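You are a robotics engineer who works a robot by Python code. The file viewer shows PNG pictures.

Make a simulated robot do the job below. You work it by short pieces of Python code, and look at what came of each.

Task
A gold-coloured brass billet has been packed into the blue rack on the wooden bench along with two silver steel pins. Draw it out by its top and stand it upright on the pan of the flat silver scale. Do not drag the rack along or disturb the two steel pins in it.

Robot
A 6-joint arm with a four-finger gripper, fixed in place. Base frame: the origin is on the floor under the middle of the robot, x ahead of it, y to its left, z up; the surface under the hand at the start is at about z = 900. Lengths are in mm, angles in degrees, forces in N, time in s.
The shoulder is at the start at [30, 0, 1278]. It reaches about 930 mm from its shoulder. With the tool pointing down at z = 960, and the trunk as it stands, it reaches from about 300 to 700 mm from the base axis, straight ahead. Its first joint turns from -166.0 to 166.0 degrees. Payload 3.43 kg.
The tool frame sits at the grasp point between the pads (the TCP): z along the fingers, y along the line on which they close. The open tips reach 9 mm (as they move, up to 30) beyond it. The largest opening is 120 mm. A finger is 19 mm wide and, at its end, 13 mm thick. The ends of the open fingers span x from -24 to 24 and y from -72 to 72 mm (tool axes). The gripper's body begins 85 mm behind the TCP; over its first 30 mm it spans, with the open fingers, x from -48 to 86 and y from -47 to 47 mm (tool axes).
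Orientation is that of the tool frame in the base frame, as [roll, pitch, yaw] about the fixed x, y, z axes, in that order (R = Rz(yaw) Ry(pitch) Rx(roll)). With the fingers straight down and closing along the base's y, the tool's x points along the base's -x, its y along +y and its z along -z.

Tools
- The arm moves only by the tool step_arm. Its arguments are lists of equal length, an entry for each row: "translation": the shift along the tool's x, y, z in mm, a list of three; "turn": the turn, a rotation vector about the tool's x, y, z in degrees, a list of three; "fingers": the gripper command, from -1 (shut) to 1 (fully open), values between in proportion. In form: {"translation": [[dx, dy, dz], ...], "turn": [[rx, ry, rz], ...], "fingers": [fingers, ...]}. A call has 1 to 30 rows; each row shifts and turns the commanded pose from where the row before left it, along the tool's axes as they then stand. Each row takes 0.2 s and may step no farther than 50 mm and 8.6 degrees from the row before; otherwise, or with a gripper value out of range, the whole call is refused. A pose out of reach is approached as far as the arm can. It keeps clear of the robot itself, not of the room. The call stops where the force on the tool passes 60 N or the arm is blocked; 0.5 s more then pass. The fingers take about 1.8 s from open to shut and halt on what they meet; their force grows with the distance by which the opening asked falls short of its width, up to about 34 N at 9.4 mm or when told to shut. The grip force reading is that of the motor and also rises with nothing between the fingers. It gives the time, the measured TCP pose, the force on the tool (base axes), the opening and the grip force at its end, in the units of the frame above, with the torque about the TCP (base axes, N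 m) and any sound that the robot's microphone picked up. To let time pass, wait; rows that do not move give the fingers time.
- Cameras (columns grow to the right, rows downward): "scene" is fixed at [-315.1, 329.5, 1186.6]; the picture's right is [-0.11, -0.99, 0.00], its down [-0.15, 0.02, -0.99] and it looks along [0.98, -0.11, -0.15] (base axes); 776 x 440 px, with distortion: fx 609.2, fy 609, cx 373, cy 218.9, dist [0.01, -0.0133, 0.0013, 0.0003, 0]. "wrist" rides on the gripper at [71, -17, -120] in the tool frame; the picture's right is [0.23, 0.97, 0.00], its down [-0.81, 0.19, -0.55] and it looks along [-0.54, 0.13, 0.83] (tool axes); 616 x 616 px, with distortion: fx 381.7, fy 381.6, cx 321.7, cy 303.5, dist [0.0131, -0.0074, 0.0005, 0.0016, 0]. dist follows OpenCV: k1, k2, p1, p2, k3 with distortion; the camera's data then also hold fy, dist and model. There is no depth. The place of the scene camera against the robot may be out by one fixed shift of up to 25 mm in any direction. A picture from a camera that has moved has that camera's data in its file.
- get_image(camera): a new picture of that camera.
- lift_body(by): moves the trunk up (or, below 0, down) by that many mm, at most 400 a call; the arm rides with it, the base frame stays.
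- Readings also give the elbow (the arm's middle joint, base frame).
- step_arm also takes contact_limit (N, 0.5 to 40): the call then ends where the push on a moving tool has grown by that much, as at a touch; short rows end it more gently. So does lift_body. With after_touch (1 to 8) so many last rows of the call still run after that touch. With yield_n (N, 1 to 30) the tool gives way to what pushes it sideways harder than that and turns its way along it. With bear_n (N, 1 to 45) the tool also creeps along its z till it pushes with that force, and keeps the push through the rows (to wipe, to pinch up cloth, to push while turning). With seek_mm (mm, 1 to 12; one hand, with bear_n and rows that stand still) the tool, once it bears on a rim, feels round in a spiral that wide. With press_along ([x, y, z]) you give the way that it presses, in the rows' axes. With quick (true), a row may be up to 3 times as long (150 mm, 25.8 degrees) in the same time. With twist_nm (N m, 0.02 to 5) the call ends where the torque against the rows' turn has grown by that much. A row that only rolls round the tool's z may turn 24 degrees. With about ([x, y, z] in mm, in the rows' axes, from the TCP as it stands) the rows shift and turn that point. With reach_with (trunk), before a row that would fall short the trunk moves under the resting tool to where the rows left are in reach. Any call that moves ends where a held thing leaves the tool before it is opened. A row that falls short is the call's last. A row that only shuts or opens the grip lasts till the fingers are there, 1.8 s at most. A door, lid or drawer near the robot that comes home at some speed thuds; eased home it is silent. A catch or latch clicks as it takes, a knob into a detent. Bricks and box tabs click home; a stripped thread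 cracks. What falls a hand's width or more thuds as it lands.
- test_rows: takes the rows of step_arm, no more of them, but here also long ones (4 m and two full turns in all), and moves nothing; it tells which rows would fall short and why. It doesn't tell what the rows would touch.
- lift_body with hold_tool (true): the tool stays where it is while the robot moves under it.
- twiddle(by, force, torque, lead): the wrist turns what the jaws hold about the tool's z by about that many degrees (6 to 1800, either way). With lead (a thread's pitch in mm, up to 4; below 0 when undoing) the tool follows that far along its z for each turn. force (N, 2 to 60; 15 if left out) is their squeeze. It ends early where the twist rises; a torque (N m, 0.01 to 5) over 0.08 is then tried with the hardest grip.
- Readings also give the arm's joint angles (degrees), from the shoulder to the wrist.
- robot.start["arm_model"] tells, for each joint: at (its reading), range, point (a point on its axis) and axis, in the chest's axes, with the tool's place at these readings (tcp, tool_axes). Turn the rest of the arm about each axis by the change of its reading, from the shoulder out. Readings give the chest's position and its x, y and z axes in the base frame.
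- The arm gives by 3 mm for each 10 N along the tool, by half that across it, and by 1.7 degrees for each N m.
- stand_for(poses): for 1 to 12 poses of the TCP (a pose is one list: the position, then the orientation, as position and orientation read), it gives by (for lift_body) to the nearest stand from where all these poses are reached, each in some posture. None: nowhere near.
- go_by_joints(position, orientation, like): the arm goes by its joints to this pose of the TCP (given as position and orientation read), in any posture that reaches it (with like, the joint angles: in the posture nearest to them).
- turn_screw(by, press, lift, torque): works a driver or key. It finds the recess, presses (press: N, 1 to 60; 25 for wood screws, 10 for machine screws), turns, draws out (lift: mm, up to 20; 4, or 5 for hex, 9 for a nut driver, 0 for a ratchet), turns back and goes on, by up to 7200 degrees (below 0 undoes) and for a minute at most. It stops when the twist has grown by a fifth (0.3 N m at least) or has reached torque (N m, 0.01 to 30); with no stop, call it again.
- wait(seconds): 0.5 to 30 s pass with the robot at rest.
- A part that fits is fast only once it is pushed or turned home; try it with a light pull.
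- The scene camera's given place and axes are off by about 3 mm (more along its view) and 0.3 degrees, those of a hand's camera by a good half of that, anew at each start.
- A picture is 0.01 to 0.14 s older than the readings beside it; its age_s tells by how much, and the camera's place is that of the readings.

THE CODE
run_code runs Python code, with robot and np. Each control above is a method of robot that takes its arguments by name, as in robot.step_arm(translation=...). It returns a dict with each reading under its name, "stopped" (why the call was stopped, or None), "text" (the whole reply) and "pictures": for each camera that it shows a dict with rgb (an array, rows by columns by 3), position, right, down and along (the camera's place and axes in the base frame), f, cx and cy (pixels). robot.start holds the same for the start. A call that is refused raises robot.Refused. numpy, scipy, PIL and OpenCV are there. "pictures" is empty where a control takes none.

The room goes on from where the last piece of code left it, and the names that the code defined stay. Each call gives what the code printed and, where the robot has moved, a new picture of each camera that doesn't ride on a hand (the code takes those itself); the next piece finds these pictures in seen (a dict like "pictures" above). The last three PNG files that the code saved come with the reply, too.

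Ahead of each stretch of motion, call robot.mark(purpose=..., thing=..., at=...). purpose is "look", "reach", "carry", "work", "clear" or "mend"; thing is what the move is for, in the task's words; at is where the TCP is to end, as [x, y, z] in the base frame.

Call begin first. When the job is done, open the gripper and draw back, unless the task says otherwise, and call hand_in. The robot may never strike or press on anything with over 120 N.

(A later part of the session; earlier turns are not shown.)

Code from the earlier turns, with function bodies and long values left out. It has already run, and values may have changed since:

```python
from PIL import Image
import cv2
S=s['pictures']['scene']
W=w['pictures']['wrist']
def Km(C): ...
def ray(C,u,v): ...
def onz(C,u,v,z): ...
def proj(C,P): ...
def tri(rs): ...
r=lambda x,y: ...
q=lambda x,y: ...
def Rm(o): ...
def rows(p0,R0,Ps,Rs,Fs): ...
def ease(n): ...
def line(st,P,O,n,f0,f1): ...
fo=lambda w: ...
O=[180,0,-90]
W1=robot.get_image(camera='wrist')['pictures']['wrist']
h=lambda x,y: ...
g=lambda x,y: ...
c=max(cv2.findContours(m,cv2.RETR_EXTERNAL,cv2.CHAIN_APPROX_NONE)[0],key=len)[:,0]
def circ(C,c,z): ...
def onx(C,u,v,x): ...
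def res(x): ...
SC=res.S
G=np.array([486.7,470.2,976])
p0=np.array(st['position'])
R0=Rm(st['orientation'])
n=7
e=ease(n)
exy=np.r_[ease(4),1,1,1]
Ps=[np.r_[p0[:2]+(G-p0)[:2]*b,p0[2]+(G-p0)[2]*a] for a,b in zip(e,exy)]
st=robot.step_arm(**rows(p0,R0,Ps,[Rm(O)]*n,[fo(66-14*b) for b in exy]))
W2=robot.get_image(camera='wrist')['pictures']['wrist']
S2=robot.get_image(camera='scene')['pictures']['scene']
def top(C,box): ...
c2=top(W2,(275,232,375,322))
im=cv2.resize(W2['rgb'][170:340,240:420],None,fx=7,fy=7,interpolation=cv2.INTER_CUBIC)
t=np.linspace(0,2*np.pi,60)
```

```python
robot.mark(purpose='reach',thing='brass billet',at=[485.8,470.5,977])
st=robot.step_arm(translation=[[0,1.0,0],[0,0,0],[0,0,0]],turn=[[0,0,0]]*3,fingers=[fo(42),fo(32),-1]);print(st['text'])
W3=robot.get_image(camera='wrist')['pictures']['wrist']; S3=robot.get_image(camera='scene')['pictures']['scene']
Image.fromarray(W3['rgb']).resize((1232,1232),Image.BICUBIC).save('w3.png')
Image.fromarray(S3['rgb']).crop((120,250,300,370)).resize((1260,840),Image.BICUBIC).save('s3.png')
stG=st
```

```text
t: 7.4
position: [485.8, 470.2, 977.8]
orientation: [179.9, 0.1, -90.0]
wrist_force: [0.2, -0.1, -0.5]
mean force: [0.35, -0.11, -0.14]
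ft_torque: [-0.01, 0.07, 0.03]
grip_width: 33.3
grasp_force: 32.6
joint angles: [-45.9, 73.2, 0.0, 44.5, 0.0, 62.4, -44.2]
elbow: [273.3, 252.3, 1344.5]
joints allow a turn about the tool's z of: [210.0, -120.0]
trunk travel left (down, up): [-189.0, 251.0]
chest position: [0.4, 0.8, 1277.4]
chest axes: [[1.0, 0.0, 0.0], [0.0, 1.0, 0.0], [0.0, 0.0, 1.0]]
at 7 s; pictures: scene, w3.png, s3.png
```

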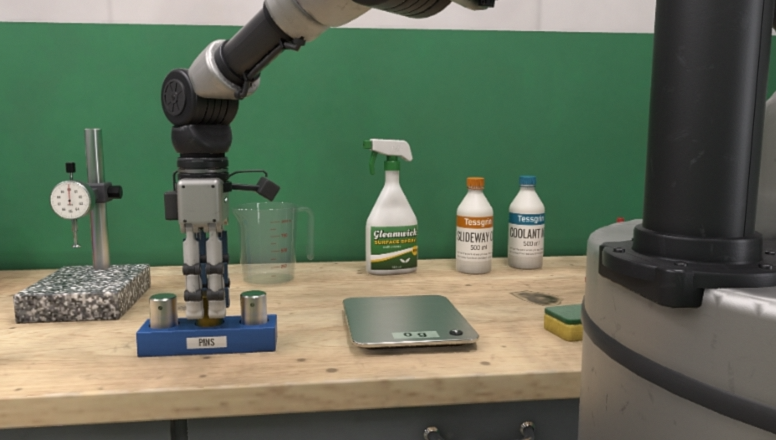

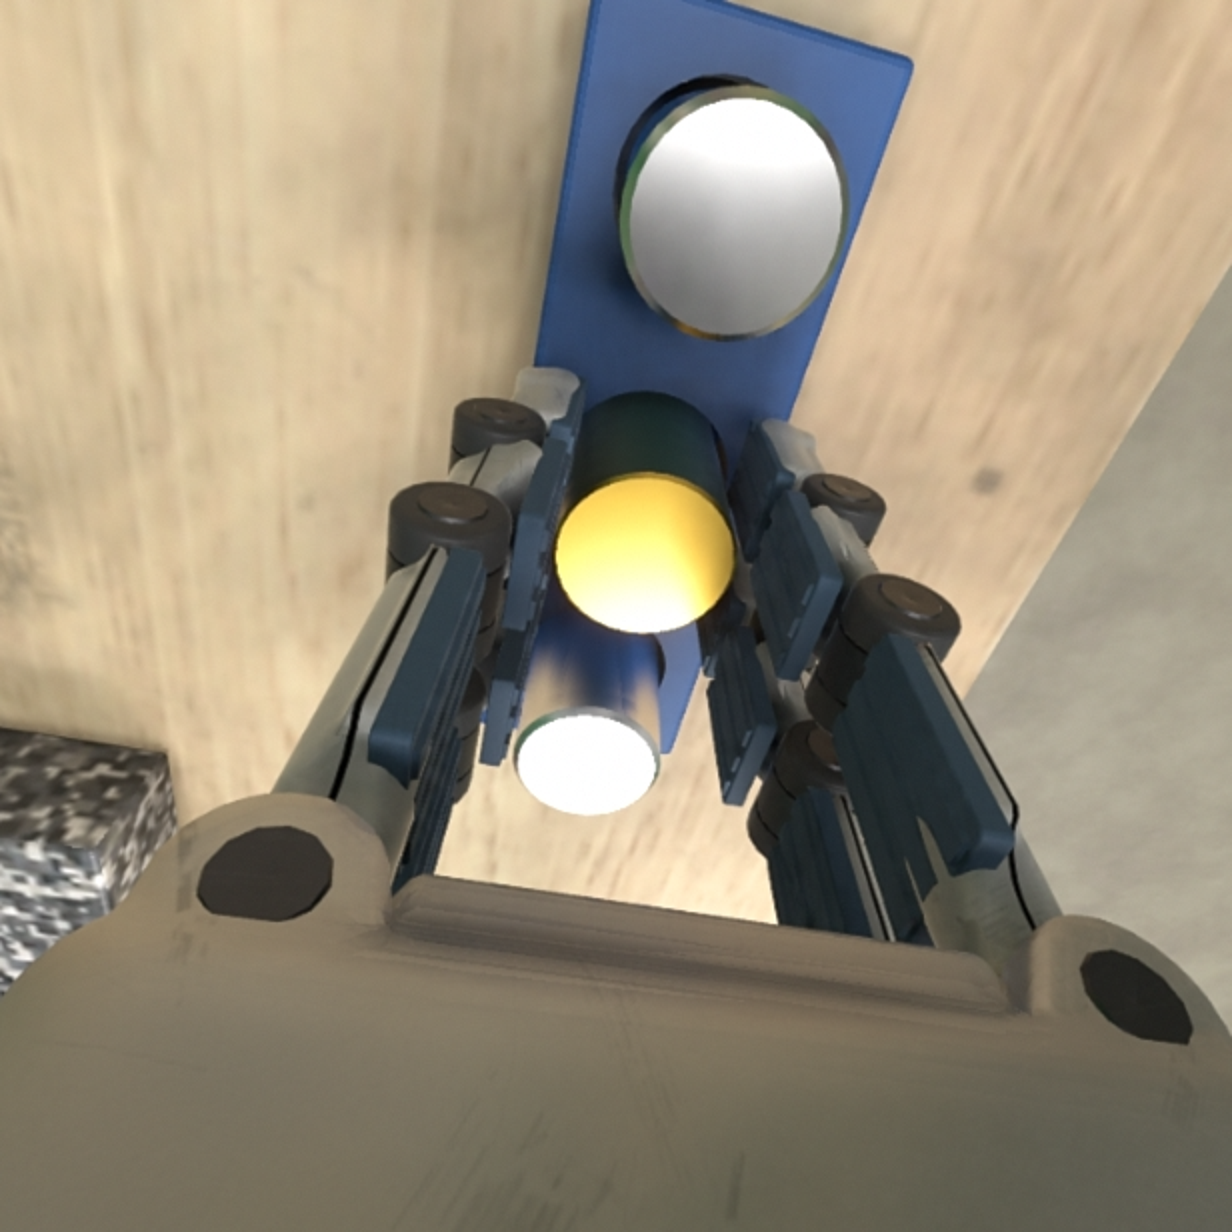

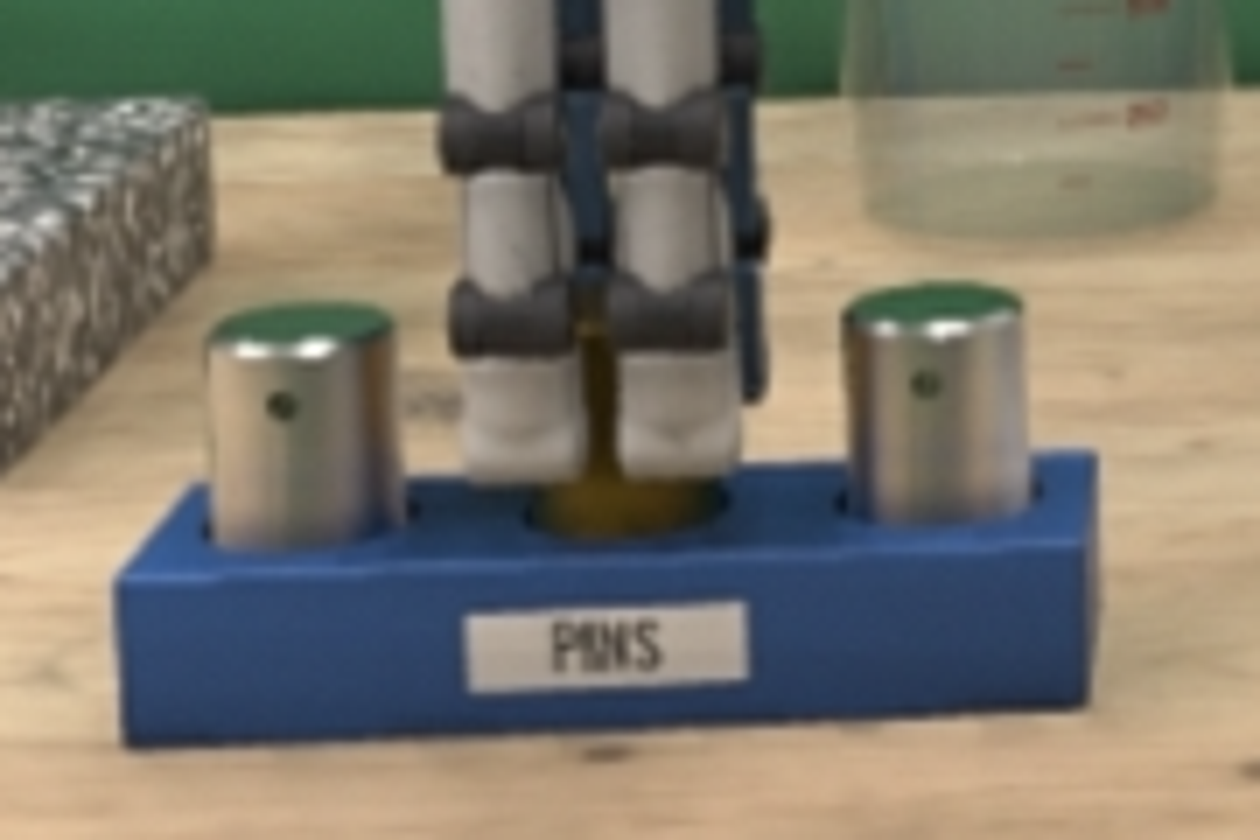

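```python
robot.mark(purpose='carry',thing='brass billet',at=[485.8,470.2,1016])
dz=[2,4,5,5,5,5,5,5,4]
st=robot.step_arm(translation=[[0,0,-d] for d in dz],turn=[[0,0,0]]*len(dz),fingers=[-1]*len(dz),contact_limit=10);print(st['stopped'],st['text'])
W4=robot.get_image(camera='wrist')['pictures']['wrist']; S4=robot.get_image(camera='scene')['pictures']['scene']
Image.fromarray(W4['rgb']).resize((1232,1232),Image.BICUBIC).save('w4.png')
Image.fromarray(S4['rgb']).crop((120,250,300,370)).resize((1260,840),Image.BICUBIC).save('s4.png')
Image.fromarray(W['rgb']).crop((470,50,616,320)).resize((730,1350),Image.BICUBIC).save('w0s.png')
for z in (912,916,920):
    C4=np.array([onz(SC,*q(*p_),z) for p_ in [(180,225),(985,195),(1290,555),(275,595)]]);print(z,C4,C4.mean(0),'display',onz(SC,*q(755,494),z),'button',onz(SC,*q(1088,503),z), 'edge wrist',onz(W,585,95,z),onz(W,505,245,z),onz(W,610,298,z))
```

```text
None t: 9.7
position: [485.6, 470.5, 1018.0]
orientation: [179.9, 0.0, -90.0]
wrist_force: [0.1, 1.0, -4.5]
ft_torque: [-0.02, -0.02, 0.05]
grip_width: 33.3
grasp_force: 32.9
joint angles: [-45.9, 69.1, 0.0, 45.8, 0.0, 65.2, -44.1]
elbow: [268.9, 250.5, 1371.2]
joints allow a turn about the tool's z of: [210.0, -120.0]
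trunk travel left (down, up): [-189.0, 251.0]
chest position: [0.9, 1.2, 1277.3]
chest axes: [[1.0, 0.0, -0.0004], [0.0, 1.0, -0.0003], [0.0004, 0.0003, 1.0]]
912 [[654.5 280.5 912. ]
 [659.1 110.2 912. ]
 [433.8 110.2 912. ]
 [433.1 278.7 912. ]] [545.1 194.9 912. ] display [473.8 192.7 912. ] button [463. 137. 912.] edge wrist [454.8 114.2 912. ] [607.6 116.7 912. ] [643.1 276.2 912. ]
916 [[640.2 281.3 916. ]
 [644.7 113.5 916. ]
 [422.7 113.5 916. ]
 [422.1 279.6 916. ]] [532.4 197.  916. ] display [462.2 194.9 916. ] button [451.5 140.  916. ] edge wrist [455.  111.8 916. ] [606.3 114.2 916. ] [641.4 272.2 916. ]
920 [[625.9 282.2 920. ]
 [630.4 116.8 920. ]
 [411.7 116.9 920. ]
 [411.1 280.5 920. ]] [519.8 199.1 920. ] display [450.6 197.  920. ] button [440.1 142.9 920. ] edge wrist [455.2 109.4 920. ] [604.9 111.8 920. ] [639.7 268.1 920. ]
at 10 s; pictures: scene, w4.png, s4.png, w0s.png
```

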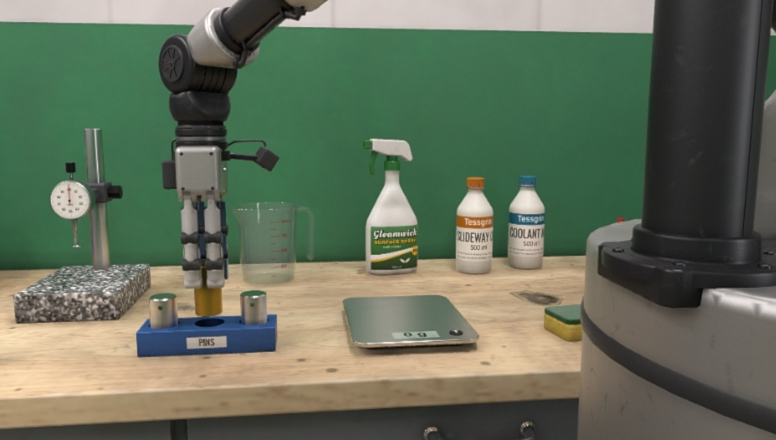

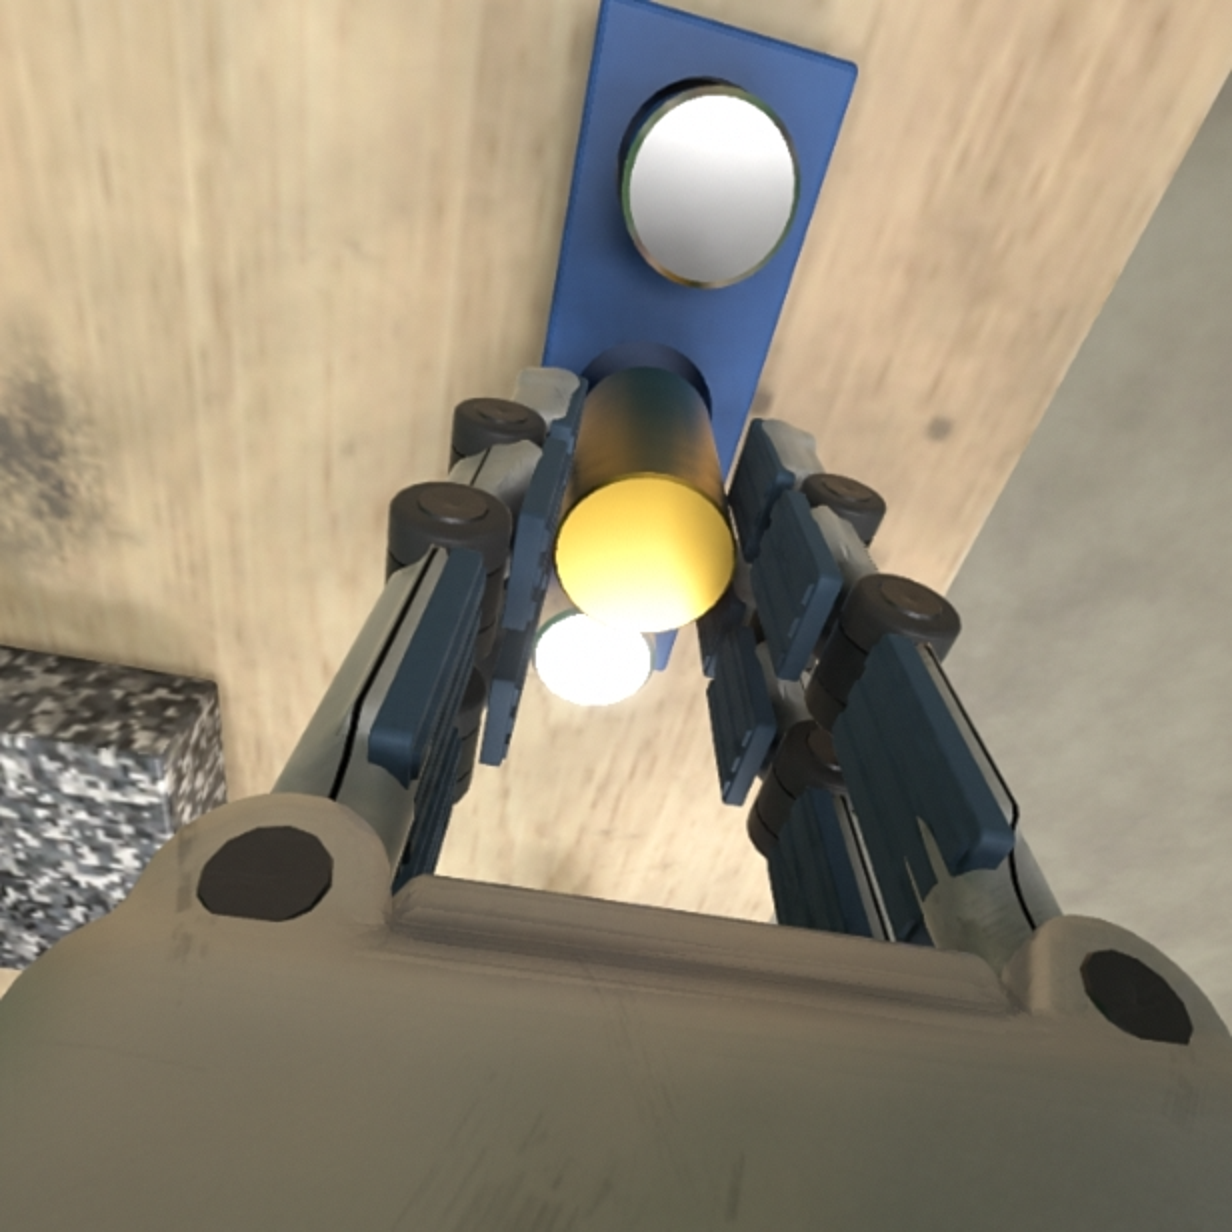

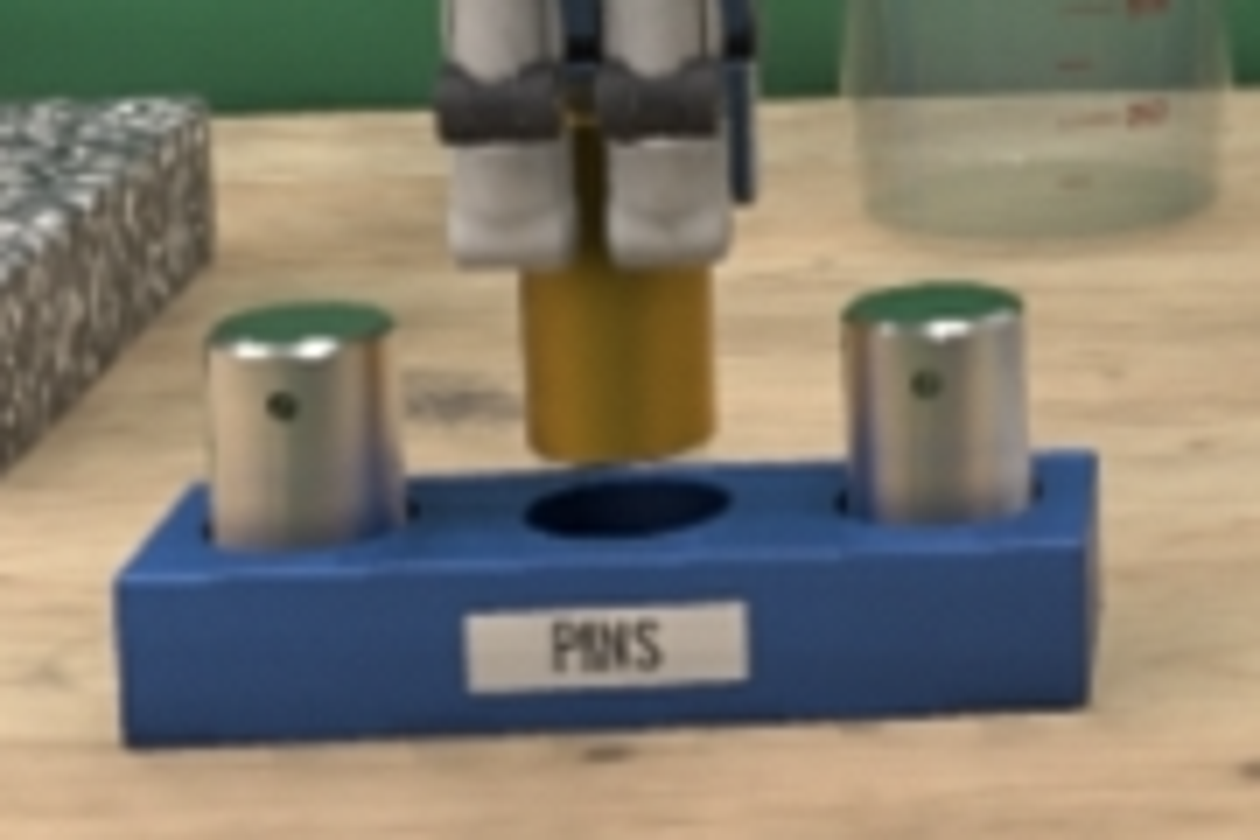

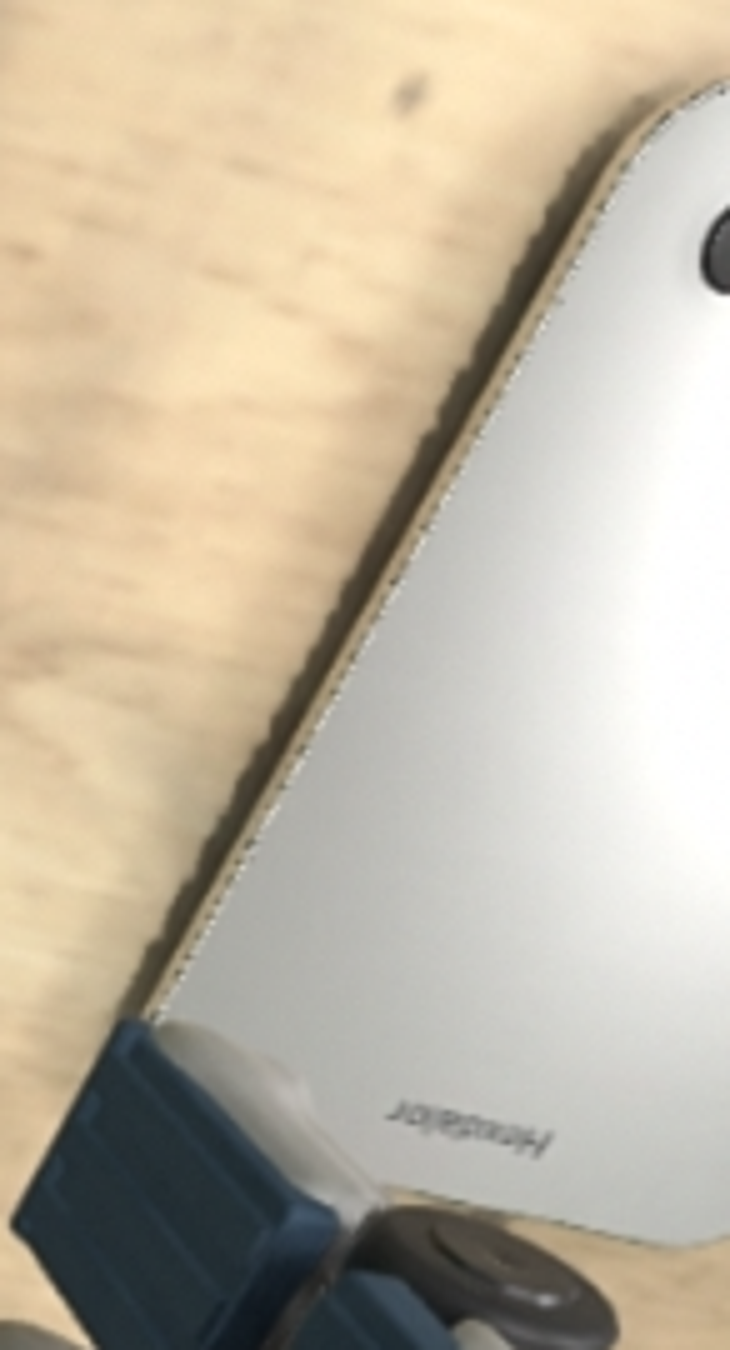

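```python
print('bottom',onx(SC,120+615/7-.5,250+463/7-.5,468.5))
robot.mark(purpose='carry',thing='brass billet',at=[542,197,990])
p0=np.array(st['position']);R0=Rm(st['orientation'])
B=np.array([p0,[p0[0],p0[1],1130],[542,197,1085],[542,197,1002]]);n=15
Ps=[(1-s)**3*B[0]+3*(1-s)**2*s*B[1]+3*(1-s)*s*s*B[2]+s**3*B[3] for s in ease(n)]
st=robot.step_arm(**rows(p0,R0,Ps,[Rm(O)]*n,[-1]*n));print(st['stopped'],st['text'])
W5=robot.get_image(camera='wrist')['pictures']['wrist']; S5=robot.get_image(camera='scene')['pictures']['scene']
Image.fromarray(W5['rgb']).resize((1232,1232),Image.BICUBIC).save('w5.png')
Image.fromarray(S5['rgb']).crop((320,230,500,360)).resize((1260,910),Image.BICUBIC).save('s5.png')
```

```text
bottom [468.5 467.9 945.5]
None t: 13.2
position: [542.2, 196.4, 1002.3]
orientation: [179.9, 0.0, -89.9]
wrist_force: [0.3, -0.3, -4.9]
ft_torque: [0.01, 0.01, 0.0]
grip_width: 33.3
grasp_force: 33.2
joint angles: [-21.1, 52.0, 0.0, 85.6, 0.0, 42.5, -69.0]
elbow: [308.3, 109.7, 1467.3]
joints allow a turn about the tool's z of: [240.0, -100.0]
trunk travel left (down, up): [-189.0, 251.0]
chest position: [0.7, 1.0, 1277.4]
chest axes: [[1.0, 0.0, -0.0002], [0.0, 1.0, -0.0001], [0.0002, 0.0001, 1.0]]
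at 13 s; pictures: scene, w5.png, s5.png
```

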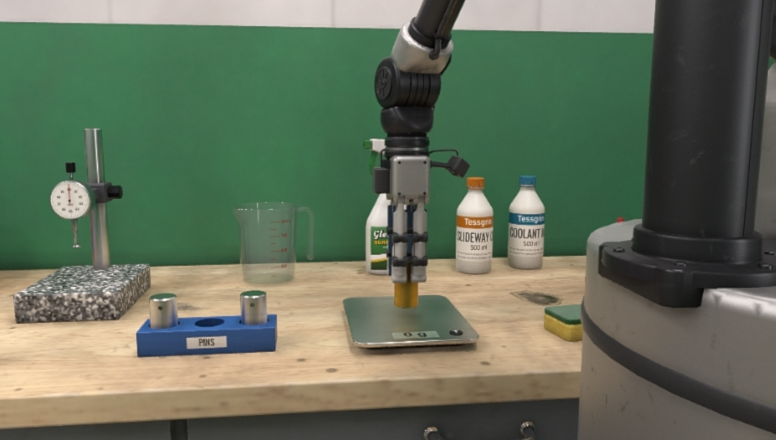

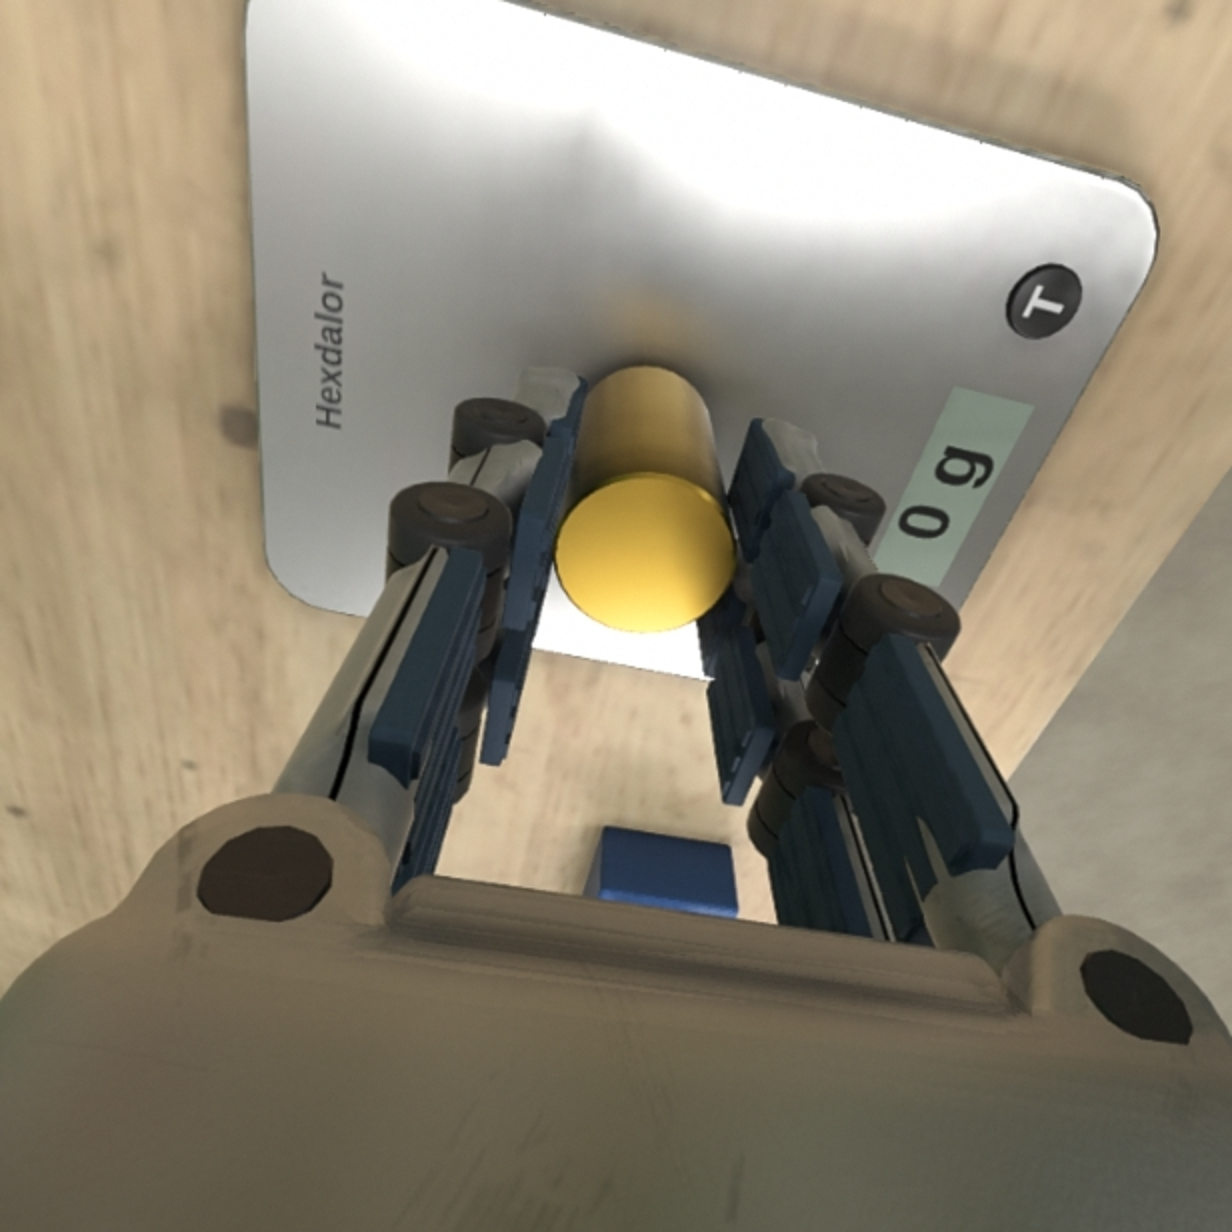

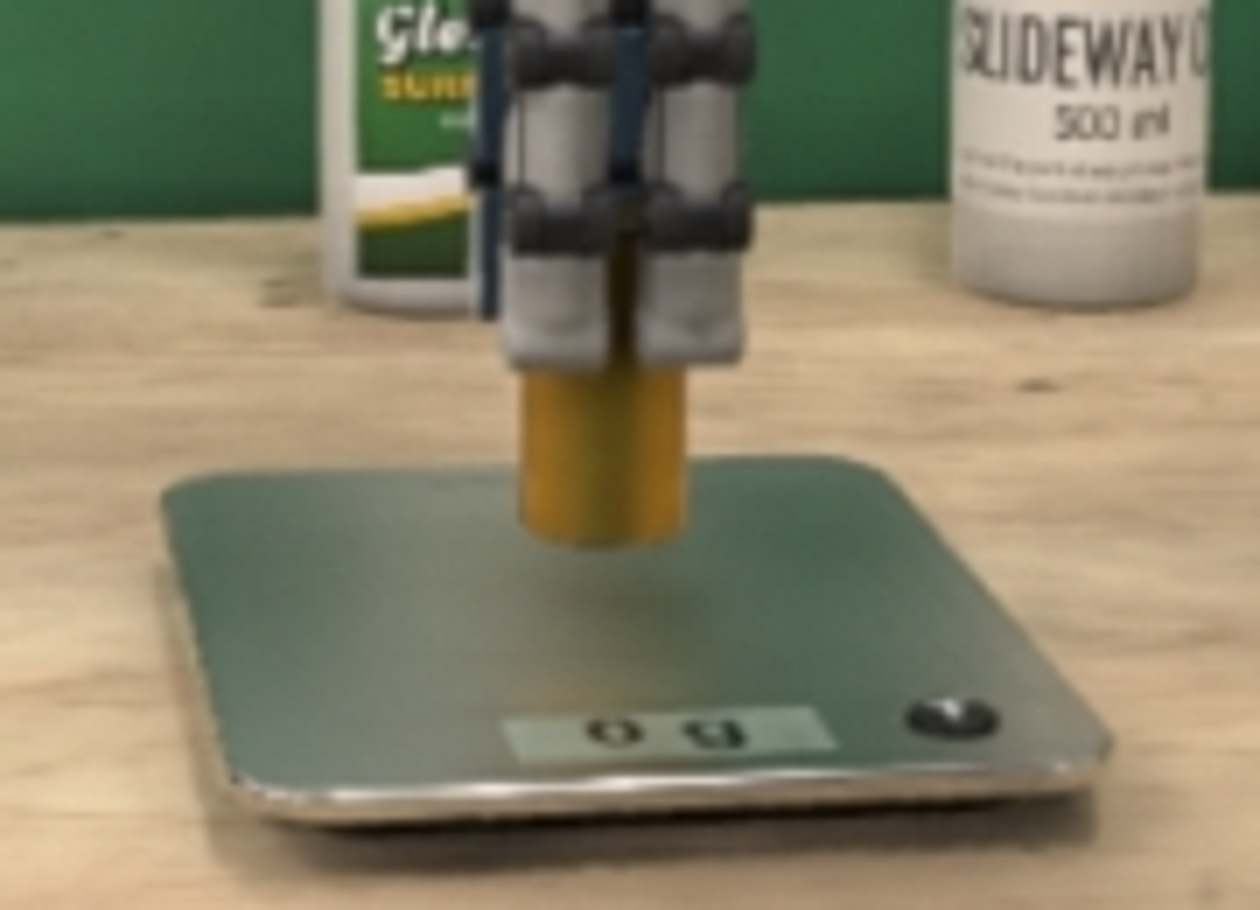

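```python
robot.mark(purpose='carry',thing='brass billet',at=[542,197,988])
dz=[3,4,3,2]+[1.5]*9
st=robot.step_arm(translation=[[0,0,d] for d in dz],turn=[[0,0,0]]*len(dz),fingers=[-1]*len(dz),contact_limit=3.5);print(st['stopped'],st['text'])
W6=robot.get_image(camera='wrist')['pictures']['wrist']; S6=robot.get_image(camera='scene')['pictures']['scene']
Image.fromarray(W6['rgb']).save('w6.png')
Image.fromarray(S6['rgb']).crop((320,230,500,360)).resize((1260,910),Image.BICUBIC).save('s6.png')
```

```text
stopped in row 8: the force on the tool changed by as much as was asked; the commanded pose now lies on the row's line, as far along as the tool got t: 15.3
position: [541.1, 197.3, 986.8]
orientation: [179.9, 0.0, -90.0]
wrist_force: [0.4, -0.6, -5.3]
ft_torque: [-0.03, 0.0, -0.02]
grip_width: 33.3
grasp_force: 32.8
joint angles: [-21.0, 53.6, 0.0, 85.3, 0.0, 41.2, -69.0]
elbow: [318.0, 111.9, 1453.6]
joints allow a turn about the tool's z of: [240.0, -100.0]
trunk travel left (down, up): [-189.0, 251.0]
chest position: [0.6, 0.9, 1277.3]
chest axes: [[1.0, 0.0, -0.0002], [0.0, 1.0, -0.0001], [0.0002, 0.0001, 1.0]]
stopped in row 8: the force on the tool changed by as much as was asked; the commanded pose now lies on the row's line, as far along as the tool got
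at 15 s; pictures: scene, w6.png, s6.png
```

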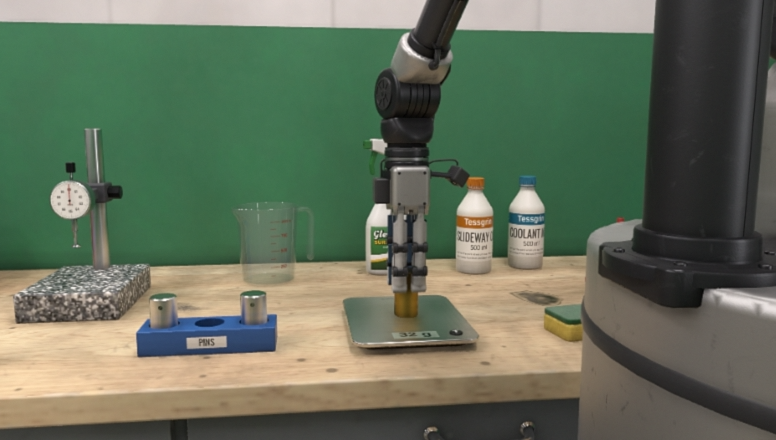

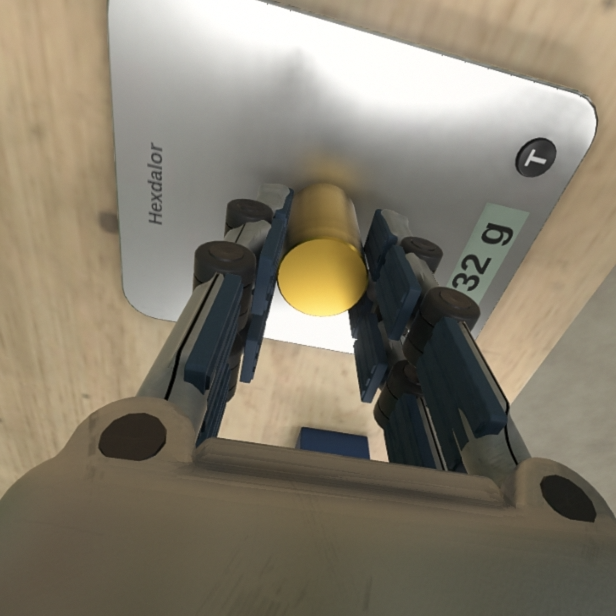

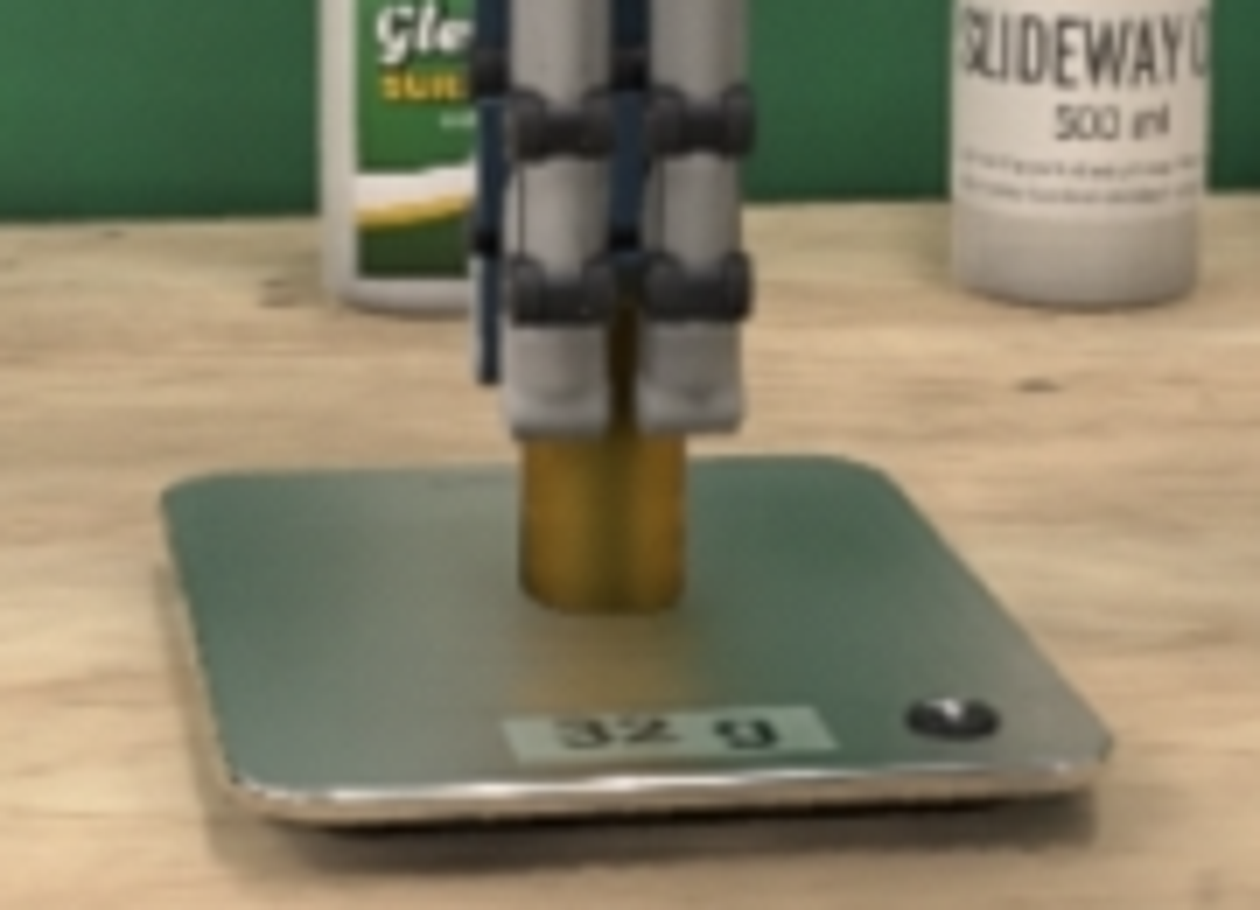

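```python
robot.mark(purpose='carry',thing='brass billet',at=[541,197,986])
st=robot.step_arm(translation=[[0,0,0.8],[0,0,0.8]],turn=[[0,0,0]]*2,fingers=[-1]*2);print(st['stopped'],st['position'],st['wrist_force'])
if st['wrist_force'][2]>-3.3:
    robot.mark(purpose='clear',thing='brass billet',at=[541,197,1116])
    dz=[0,0,0]+list(np.diff(np.r_[0,ease(7)])*130)
    fs=[fo(38),fo(48),fo(60)]+[fo(min(120,60+10*(i+1))) for i in range(7)]
    st=robot.step_arm(translation=[[0,0,-float(d)] for d in dz],turn=[[0,0,0]]*len(dz),fingers=fs);print(st['stopped'],st['text'])
W7=robot.get_image(camera='wrist')['pictures']['wrist']; S7=robot.get_image(camera='scene')['pictures']['scene']
Image.fromarray(W7['rgb']).save('w7.png')
Image.fromarray(S7['rgb']).crop((320,230,500,360)).resize((1260,910),Image.BICUBIC).save('s7.png')
Image.fromarray(np.vstack([S['rgb'][280:365,120:300],S7['rgb'][280:365,120:300]])).resize((1080,1020),Image.BICUBIC).save('cmp.png')
```

```text
None [541.4, 197.4, 986.8] [-0.5, -0.5, -0.2]
None t: 19.4
position: [541.6, 196.5, 1117.9]
orientation: [-179.6, 0.1, -89.9]
wrist_force: [0.5, 0.6, -0.5]
ft_torque: [0.01, 0.03, 0.03]
grip_width: 120.3
grasp_force: 0.1
joint angles: [-21.1, 40.6, 0.0, 84.4, 0.0, 54.7, -69.0]
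elbow: [269.2, 92.3, 1520.8]
joints allow a turn about the tool's z of: [240.0, -100.0]
trunk travel left (down, up): [-189.0, 251.0]
chest position: [0.5, 0.8, 1277.4]
chest axes: [[1.0, 0.0, -0.0001], [0.0, 1.0, 0.0], [0.0001, 0.0, 1.0]]
at 19 s; pictures: scene, w7.png, s7.png, cmp.png
```

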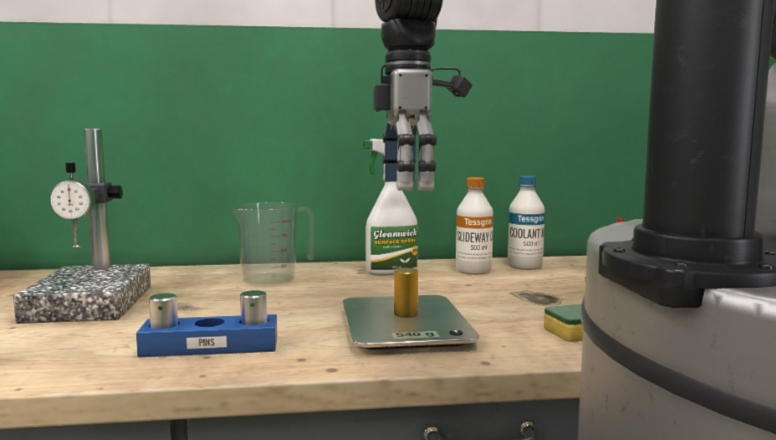

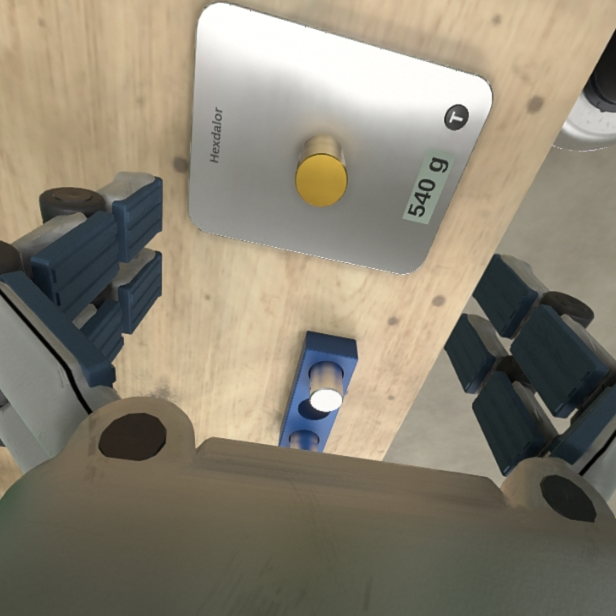

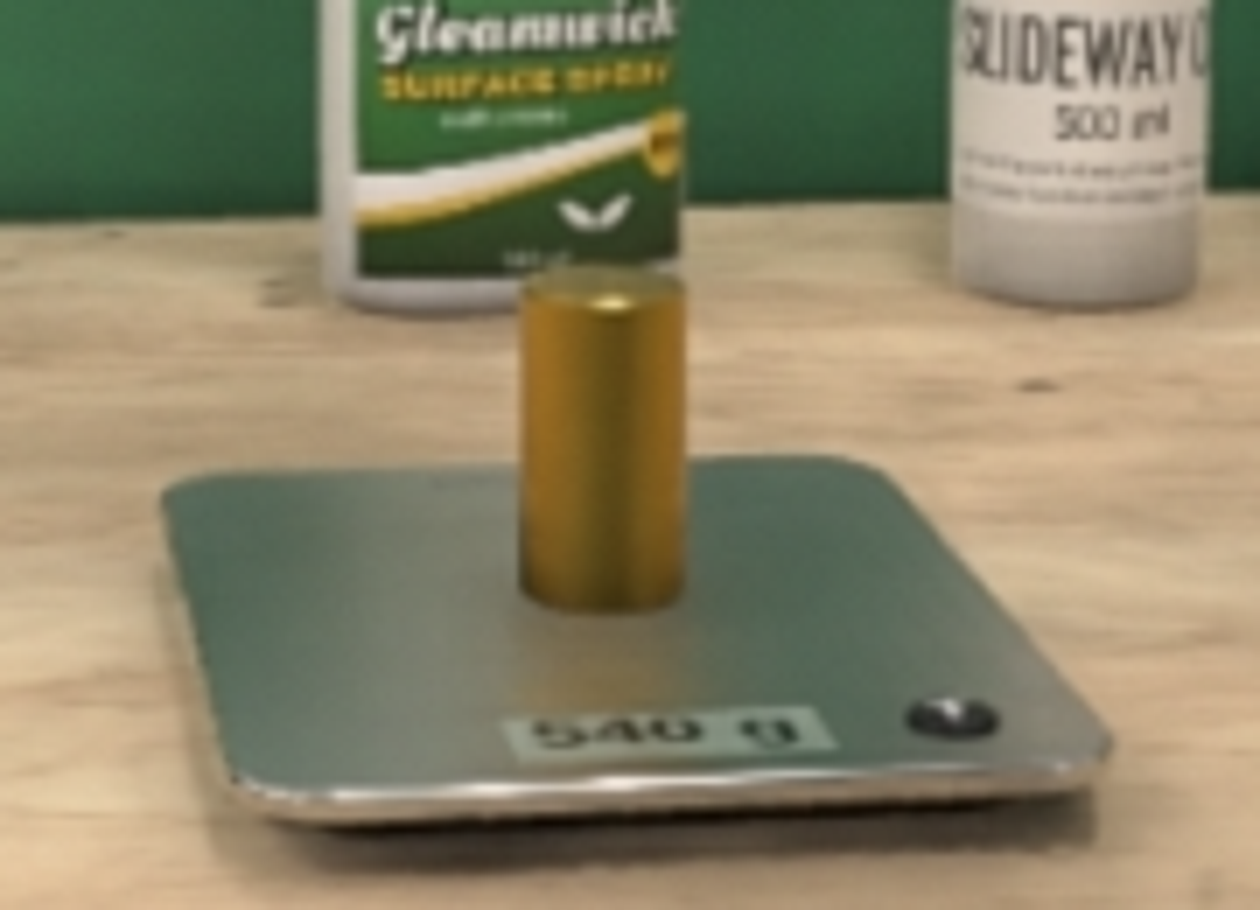

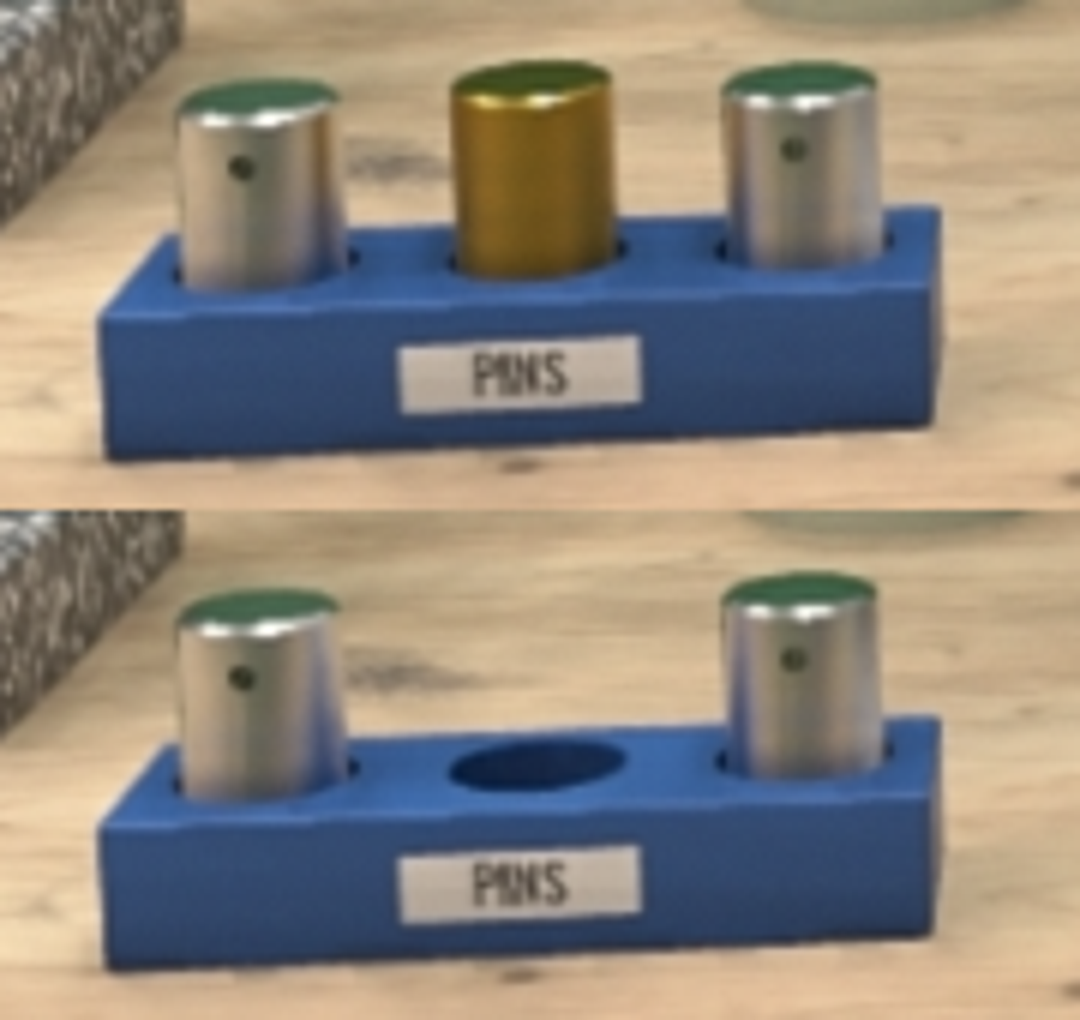

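Request:
hand_in()

```text
Handed in.
```

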